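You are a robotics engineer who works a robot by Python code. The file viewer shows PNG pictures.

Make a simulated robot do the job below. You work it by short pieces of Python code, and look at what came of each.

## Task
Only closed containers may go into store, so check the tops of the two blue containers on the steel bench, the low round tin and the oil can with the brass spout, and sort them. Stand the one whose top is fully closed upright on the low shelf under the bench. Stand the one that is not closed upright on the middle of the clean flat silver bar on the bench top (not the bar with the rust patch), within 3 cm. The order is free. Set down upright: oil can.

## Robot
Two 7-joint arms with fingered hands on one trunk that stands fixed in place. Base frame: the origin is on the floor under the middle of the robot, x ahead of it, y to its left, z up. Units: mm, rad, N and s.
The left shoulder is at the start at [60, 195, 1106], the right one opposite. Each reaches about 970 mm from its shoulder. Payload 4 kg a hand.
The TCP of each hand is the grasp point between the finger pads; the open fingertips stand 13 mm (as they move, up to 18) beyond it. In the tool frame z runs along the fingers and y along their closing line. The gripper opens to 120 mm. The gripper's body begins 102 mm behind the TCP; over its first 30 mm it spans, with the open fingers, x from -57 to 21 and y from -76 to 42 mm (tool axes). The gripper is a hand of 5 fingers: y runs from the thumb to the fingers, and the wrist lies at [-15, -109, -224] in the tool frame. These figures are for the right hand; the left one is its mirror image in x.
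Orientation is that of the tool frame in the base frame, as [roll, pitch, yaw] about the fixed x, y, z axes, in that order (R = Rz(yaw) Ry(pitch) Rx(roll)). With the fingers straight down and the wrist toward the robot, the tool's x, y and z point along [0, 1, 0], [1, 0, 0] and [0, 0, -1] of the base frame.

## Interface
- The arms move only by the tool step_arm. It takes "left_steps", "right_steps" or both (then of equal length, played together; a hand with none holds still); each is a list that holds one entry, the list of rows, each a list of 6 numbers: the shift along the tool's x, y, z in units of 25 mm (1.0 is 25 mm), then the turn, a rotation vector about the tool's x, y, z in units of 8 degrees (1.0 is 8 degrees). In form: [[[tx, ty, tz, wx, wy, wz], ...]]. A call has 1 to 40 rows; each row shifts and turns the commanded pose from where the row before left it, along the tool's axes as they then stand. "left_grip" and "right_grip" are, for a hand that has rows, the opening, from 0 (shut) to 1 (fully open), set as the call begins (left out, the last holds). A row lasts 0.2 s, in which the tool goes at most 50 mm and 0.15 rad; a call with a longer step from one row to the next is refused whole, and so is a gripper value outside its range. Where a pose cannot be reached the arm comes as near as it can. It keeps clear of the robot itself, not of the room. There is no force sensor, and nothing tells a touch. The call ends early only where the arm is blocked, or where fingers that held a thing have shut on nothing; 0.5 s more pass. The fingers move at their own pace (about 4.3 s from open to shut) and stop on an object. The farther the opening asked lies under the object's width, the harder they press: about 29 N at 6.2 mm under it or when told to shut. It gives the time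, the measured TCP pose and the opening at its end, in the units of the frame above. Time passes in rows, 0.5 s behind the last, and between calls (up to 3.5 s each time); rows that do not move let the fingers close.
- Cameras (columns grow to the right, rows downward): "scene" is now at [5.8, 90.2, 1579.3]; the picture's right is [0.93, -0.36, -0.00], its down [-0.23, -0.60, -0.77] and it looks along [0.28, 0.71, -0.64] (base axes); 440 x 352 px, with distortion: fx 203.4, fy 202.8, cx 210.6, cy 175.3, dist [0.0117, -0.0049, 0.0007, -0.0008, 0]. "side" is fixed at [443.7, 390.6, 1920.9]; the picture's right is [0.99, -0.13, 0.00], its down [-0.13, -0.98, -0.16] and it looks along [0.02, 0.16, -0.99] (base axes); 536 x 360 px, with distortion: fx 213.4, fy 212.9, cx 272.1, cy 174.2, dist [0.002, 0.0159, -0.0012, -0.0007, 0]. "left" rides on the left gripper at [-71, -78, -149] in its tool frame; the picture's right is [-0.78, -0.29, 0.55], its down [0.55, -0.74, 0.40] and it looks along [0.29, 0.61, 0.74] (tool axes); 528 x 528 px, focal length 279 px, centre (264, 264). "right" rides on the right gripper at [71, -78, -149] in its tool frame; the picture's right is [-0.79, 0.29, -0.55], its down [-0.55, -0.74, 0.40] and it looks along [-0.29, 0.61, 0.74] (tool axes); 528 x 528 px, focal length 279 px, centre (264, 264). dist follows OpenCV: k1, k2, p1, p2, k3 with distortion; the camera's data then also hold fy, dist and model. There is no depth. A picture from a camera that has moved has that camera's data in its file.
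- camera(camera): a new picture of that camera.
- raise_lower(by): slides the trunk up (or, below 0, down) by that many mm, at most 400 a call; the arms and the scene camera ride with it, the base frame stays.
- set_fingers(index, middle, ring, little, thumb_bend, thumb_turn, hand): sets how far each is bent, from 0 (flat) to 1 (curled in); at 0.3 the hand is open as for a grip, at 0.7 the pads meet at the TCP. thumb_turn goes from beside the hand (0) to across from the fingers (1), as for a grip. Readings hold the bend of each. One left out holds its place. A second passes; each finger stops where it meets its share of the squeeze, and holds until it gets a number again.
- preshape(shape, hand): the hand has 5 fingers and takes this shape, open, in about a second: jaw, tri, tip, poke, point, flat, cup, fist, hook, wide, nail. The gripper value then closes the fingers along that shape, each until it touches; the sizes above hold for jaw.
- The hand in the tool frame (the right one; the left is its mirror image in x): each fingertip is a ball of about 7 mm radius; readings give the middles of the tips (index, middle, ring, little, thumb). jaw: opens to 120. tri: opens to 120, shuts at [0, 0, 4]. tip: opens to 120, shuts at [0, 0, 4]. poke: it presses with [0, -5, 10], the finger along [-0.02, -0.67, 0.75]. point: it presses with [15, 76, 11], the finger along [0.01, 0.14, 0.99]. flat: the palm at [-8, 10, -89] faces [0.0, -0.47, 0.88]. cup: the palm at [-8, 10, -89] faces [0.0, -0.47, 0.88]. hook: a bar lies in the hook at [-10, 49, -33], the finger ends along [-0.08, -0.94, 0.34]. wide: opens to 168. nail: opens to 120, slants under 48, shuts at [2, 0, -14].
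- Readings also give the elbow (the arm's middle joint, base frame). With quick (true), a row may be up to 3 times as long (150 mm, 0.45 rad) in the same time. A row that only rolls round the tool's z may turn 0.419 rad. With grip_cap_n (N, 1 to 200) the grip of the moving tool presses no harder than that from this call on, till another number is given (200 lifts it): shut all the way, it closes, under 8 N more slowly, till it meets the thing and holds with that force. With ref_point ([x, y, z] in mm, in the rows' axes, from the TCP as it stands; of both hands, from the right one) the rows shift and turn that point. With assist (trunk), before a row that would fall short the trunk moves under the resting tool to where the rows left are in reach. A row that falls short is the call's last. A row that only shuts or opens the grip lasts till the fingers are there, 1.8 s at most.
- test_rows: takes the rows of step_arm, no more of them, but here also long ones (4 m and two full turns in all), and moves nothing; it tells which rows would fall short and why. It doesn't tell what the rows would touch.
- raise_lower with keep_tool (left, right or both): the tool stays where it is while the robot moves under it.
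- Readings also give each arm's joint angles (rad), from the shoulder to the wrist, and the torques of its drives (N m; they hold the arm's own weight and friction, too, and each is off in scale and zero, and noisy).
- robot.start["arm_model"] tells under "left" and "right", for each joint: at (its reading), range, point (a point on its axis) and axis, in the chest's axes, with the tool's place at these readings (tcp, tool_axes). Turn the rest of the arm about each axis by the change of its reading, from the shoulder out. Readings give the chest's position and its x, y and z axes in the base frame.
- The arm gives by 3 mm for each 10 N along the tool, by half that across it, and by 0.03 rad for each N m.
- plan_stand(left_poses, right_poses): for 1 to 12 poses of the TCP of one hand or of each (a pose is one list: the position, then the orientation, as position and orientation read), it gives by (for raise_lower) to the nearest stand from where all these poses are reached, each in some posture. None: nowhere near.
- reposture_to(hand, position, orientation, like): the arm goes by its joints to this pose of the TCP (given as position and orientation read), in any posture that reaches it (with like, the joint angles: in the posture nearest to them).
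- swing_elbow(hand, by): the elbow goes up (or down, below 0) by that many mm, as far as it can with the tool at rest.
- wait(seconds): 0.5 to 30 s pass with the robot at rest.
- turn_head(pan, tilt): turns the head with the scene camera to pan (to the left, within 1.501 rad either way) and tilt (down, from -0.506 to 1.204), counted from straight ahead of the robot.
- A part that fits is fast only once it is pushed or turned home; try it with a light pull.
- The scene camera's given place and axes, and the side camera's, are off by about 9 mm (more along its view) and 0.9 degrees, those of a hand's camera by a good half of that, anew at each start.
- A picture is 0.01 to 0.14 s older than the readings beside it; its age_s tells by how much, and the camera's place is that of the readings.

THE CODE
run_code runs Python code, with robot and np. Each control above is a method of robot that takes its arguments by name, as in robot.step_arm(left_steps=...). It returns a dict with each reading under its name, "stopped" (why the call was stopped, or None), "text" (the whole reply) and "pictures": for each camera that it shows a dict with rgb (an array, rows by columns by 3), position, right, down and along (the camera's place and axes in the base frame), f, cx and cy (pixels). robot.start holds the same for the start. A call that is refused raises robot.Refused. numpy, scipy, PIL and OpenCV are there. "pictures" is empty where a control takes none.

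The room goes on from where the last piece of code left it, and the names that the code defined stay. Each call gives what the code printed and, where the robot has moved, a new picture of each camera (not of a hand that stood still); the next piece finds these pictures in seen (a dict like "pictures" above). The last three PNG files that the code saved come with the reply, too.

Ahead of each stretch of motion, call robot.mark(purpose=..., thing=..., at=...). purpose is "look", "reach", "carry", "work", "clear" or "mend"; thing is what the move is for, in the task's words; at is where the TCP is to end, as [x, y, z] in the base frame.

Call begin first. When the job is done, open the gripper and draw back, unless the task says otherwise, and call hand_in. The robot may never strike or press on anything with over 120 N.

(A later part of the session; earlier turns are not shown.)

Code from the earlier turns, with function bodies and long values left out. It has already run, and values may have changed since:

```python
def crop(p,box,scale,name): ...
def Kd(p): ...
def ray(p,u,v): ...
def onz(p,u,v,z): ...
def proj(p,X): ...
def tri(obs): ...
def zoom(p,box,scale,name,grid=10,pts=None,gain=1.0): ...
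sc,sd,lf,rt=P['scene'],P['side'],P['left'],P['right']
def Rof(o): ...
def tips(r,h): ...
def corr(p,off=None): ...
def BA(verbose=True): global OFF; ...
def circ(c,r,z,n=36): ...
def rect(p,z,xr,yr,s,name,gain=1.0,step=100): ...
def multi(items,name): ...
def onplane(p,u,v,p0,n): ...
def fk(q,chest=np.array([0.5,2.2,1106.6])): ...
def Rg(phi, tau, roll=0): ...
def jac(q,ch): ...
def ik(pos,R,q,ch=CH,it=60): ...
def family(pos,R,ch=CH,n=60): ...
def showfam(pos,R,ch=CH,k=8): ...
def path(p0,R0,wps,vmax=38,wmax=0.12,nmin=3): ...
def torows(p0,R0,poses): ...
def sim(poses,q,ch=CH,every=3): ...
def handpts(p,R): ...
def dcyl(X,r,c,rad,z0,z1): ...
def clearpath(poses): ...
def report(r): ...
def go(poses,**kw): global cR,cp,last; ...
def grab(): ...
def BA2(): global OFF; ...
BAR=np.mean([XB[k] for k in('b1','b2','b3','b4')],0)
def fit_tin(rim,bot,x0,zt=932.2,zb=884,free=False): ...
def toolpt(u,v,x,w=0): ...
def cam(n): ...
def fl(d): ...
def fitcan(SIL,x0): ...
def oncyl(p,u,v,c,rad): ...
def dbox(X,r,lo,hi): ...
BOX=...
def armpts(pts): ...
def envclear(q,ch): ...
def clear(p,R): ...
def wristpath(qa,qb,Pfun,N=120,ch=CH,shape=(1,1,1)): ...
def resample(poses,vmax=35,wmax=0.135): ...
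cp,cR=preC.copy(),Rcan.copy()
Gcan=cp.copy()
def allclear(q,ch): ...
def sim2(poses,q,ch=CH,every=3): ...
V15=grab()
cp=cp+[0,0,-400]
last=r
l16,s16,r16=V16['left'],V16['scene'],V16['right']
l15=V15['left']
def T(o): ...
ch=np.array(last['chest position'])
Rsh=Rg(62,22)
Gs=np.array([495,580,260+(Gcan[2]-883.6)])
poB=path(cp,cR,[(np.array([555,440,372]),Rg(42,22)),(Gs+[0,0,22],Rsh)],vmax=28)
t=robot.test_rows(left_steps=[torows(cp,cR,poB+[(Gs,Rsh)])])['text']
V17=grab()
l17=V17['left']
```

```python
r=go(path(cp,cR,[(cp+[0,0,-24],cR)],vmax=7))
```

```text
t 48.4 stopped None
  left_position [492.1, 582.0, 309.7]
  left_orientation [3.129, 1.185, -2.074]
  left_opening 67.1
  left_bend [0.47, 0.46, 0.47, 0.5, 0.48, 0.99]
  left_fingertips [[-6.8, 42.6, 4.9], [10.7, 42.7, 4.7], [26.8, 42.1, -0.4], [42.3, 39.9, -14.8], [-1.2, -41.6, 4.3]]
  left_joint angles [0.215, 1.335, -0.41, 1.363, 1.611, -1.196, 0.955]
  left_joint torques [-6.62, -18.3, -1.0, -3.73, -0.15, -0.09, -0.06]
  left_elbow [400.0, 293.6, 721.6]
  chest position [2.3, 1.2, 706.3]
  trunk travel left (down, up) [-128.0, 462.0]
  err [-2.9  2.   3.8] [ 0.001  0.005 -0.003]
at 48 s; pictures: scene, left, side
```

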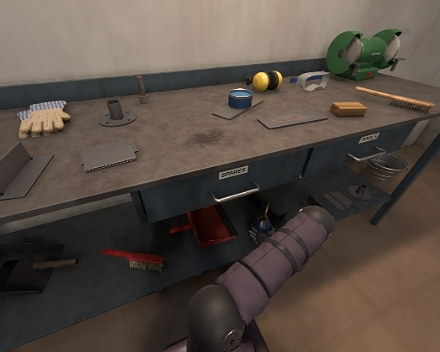

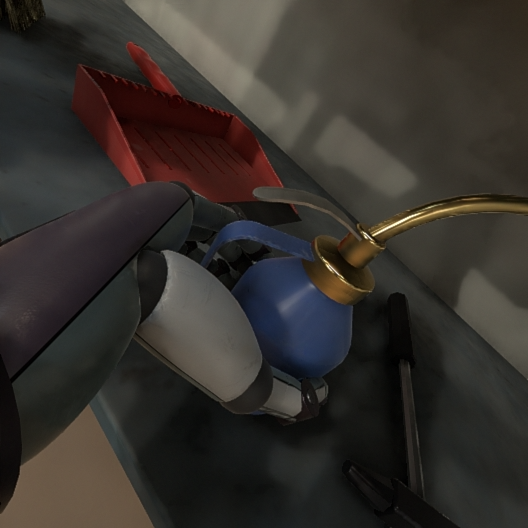

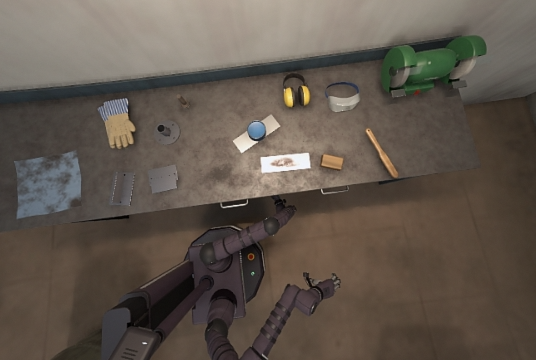

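```python
poC=path(cp,cR,[(cp-100*cR[:,2],cR),(cp-190*cR[:,2]+[25,-10,0],Rg(58,22))],vmax=24)
q=sim2(poC,np.array(last['left_joint angles']),ch,2)
t=robot.test_rows(left_steps=[torows(cp,cR,poC)])['text'];print(t)
robot.mark(purpose='clear',thing='oil can',at=[float(v) for v in poC[-1][0].round()])
r=go([(cp,cR)],left_grip=1.0)
```

```text
0 [492. 576. 308.] [ 0.21  1.35 -0.41  1.36  1.61 -1.2   0.96] 0.0 elb [402. 293. 719.] (('drawers', 93), ('red', 28), ('shelf', -2), 'tin', 466, 516)
2 [471. 544. 323.] [ 0.15  1.3  -0.39  1.51  1.62 -1.23  1.05] 0.0 elb [404. 278. 741.] (('h1', 106), ('red', 34), ('shelf', 13), 'tin', 455, 518)
4 [453. 502. 342.] [ 0.08  1.26 -0.37  1.64  1.64 -1.27  1.12] 0.0 elb [405. 258. 764.] (('h1', 120), ('red', 64), ('shelf', 32), 'tin', 447, 526)
6 [442. 457. 360.] [-0.    1.23 -0.33  1.76  1.66 -1.31  1.19] 0.0 elb [405. 234. 784.] (('h1', 139), ('red', 108), ('shelf', 51), 'tin', 447, 542)
8 [437. 419. 375.] [-0.07  1.21 -0.3   1.83  1.69 -1.35  1.22] 0.0 elb [403. 213. 798.] (('h1', 155), ('red', 147), ('shelf', 75), 'tin', 453, 555)
9 [437. 414. 377.] [-0.08  1.2  -0.29  1.83  1.69 -1.36  1.23] 0.0 elb [403. 211. 800.] (('h1', 157), ('red', 152), ('shelf', 79), 'tin', 454, 556)
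every row is in reach
left fingertips at the last pose, as now bent (base frame): [[404.0, 443.0, 381.0], [399.0, 439.0, 365.0], [395.0, 429.0, 352.0], [386.0, 411.0, 344.0], [473.0, 397.0, 377.0]]
t 50.5 stopped None
  left_position [492.9, 579.9, 308.4]
  left_orientation [3.14, 1.183, -2.061]
  left_opening 112.1
  left_bend [0.3, 0.3, 0.3, 0.33, 0.35, 1.0]
  left_fingertips [[-5.6, 67.3, 5.5], [11.3, 67.0, 5.4], [27.6, 68.0, 0.5], [43.4, 65.0, -16.3], [0.2, -67.6, 1.0]]
  left_joint angles [0.216, 1.337, -0.408, 1.361, 1.611, -1.19, 0.958]
  left_joint torques [-7.04, -20.36, -2.29, -3.47, -0.46, -1.19, -0.03]
  left_elbow [396.5, 294.1, 720.4]
  chest position [2.4, 1.4, 706.2]
  trunk travel left (down, up) [-128.0, 462.0]
  err [-2.1 -0.1  2.5] [-0.003  0.002 -0.   ]
at 51 s; pictures: scene, left, side
```

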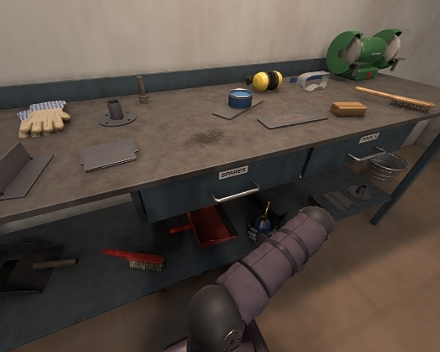

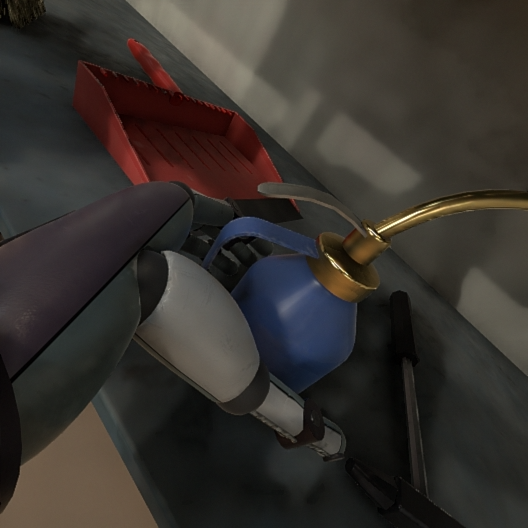

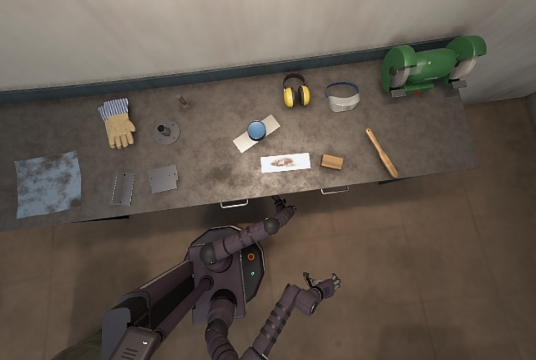

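```python
r=go(poC)
lE=cam('left');sE=cam('scene');dE=cam('side')
zoom(lE,(0,0,528,528),2,'a.png',gain=1.8,grid=0)
multi([(corr(s16),(90,60,400,290),2.4,None),(corr(sE),(90,60,400,290),2.4,None)],'b.png')
multi([(corr(sd),(80,40,440,220),2.1,None),(corr(dE),(80,40,440,220),2.1,None)],'c.png')
```

```text
t 55.0 stopped None
  left_position [434.1, 415.3, 377.0]
  left_orientation [-3.138, 1.182, -2.127]
  left_opening 112.1
  left_bend [0.3, 0.3, 0.3, 0.33, 0.35, 1.0]
  left_fingertips [[-5.6, 67.3, 5.5], [11.3, 67.0, 5.4], [27.6, 68.0, 0.5], [43.4, 65.3, -15.2], [0.2, -67.6, 1.0]]
  left_joint angles [-0.091, 1.199, -0.304, 1.847, 1.696, -1.344, 1.232]
  left_joint torques [-7.01, -17.62, -0.55, -1.17, 0.12, -1.32, -0.08]
  left_elbow [399.8, 205.8, 804.5]
  chest position [2.3, 1.1, 706.2]
  trunk travel left (down, up) [-128.0, 462.0]
  err [-3.2  0.8 -0.1] [-0.005  0.001 -0.001]
at 55 s; pictures: scene, left, side, a.png, b.png, c.png
```

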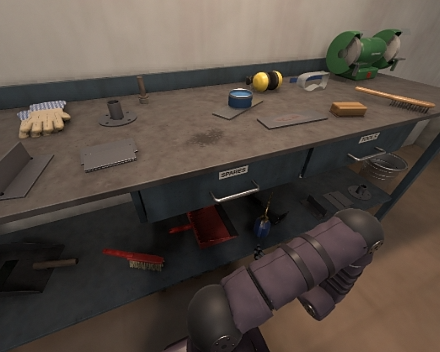

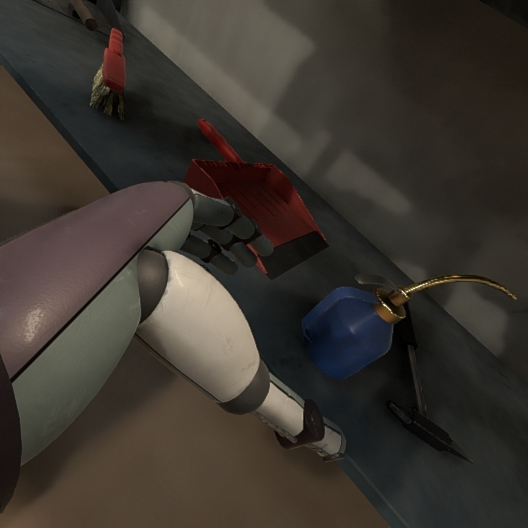

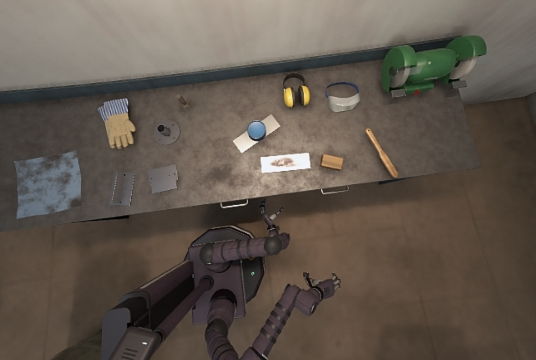

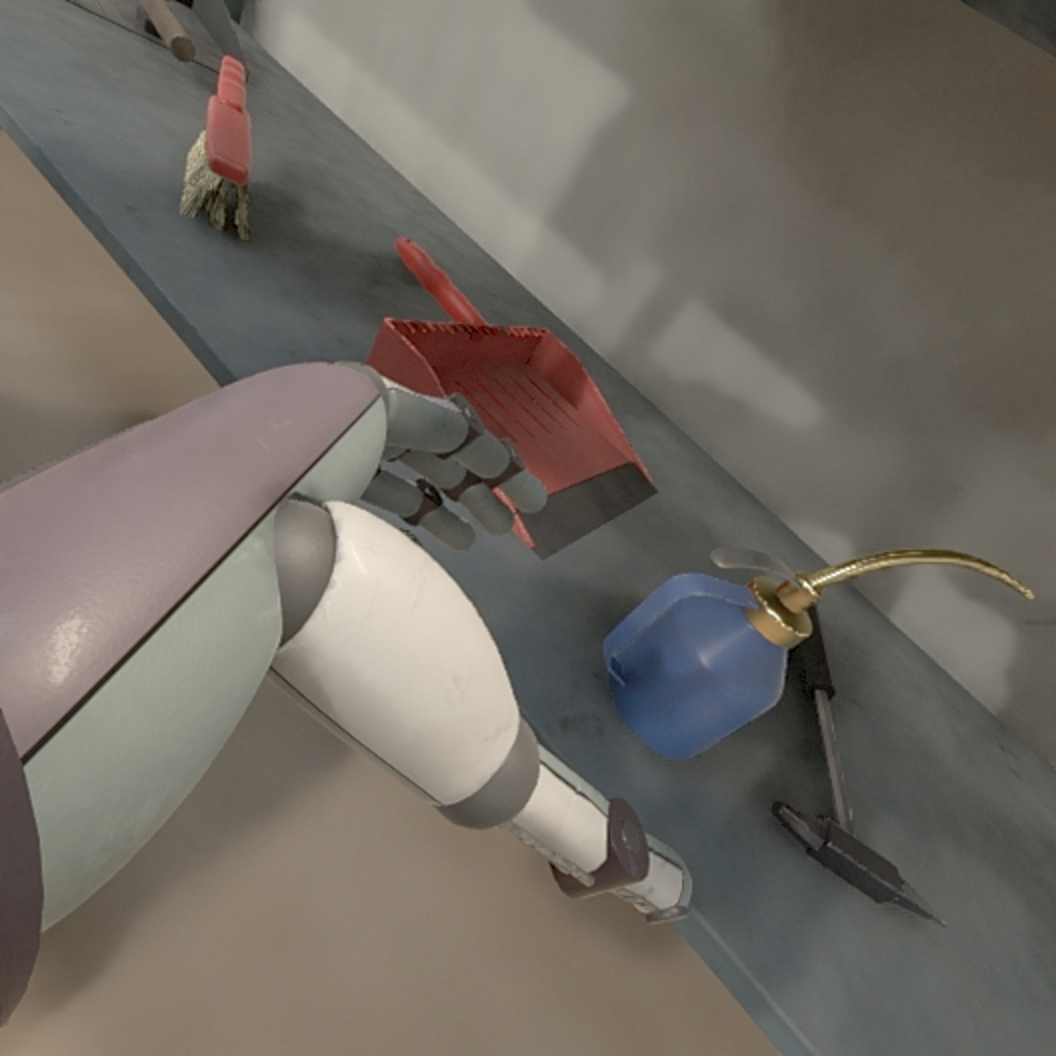

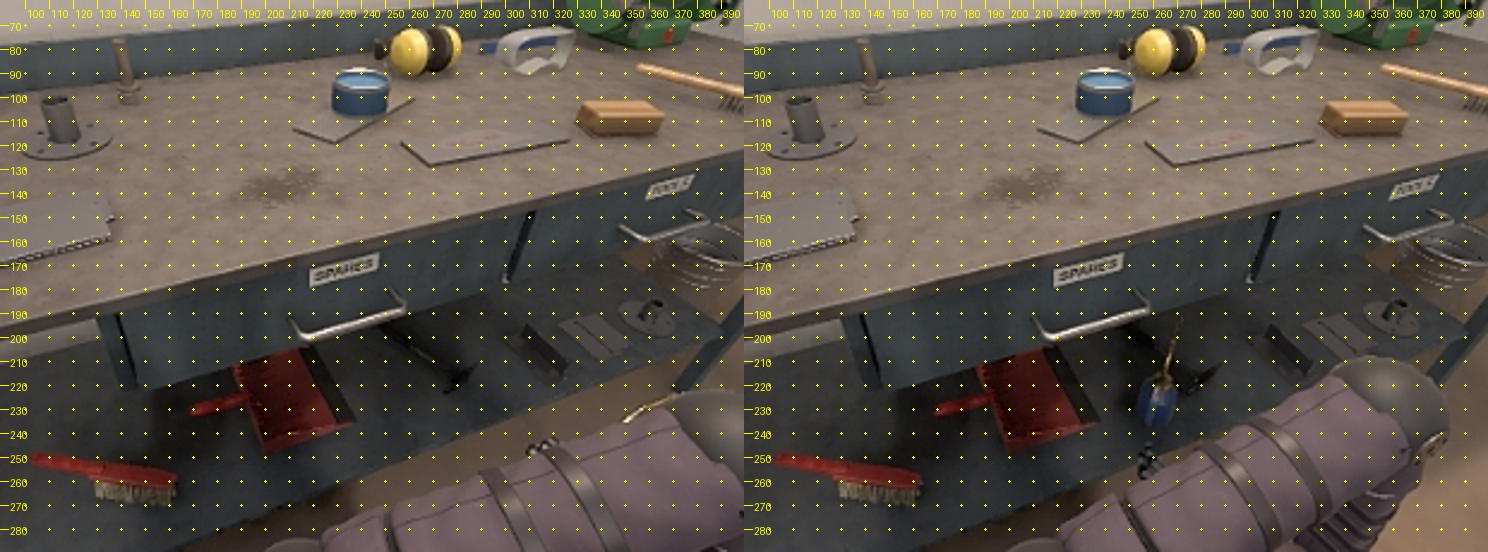

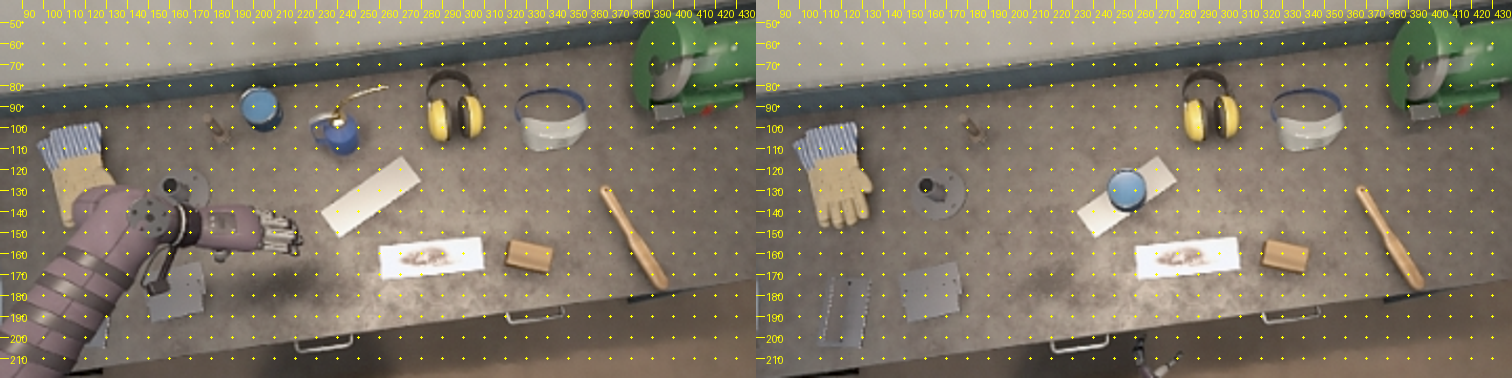

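```python
print('spout tip',T([(lE,516.5,298.5),(sE,270.8,192)]))
c=onz(corr(lE),392,304,261+105);print('cap',c)
m=np.vstack([circ(c,38,261,24),circ(c,38,325,24)])
multi([(corr(lE),(280,250,450,400),5,m)],'a.png')
print('tin',onz(corr(dE),256.3,129.3,938),BAR)
```

```text
spout tip (array([582. , 668.2, 440.3]), [[-2.2, -0.8], [0.4, -0.1]])
cap [495.157 592.135 366.   ]
tin [403.784 767.87  938.   ] [399.135 768.6   886.545]
at 55 s; pictures: a.png
```

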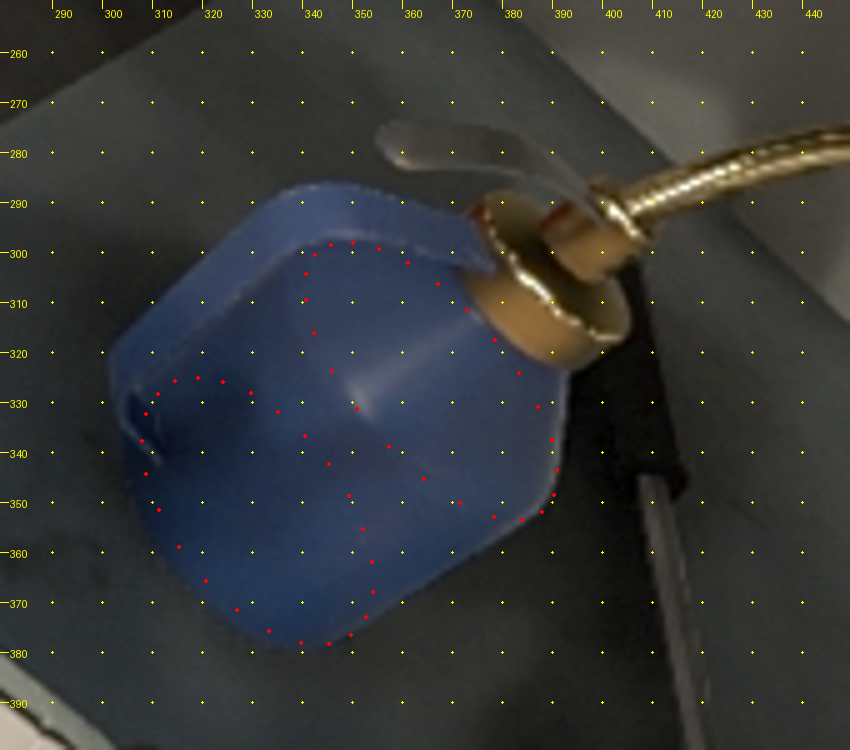

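Request:
hand_in()

```text
Handed in.
```

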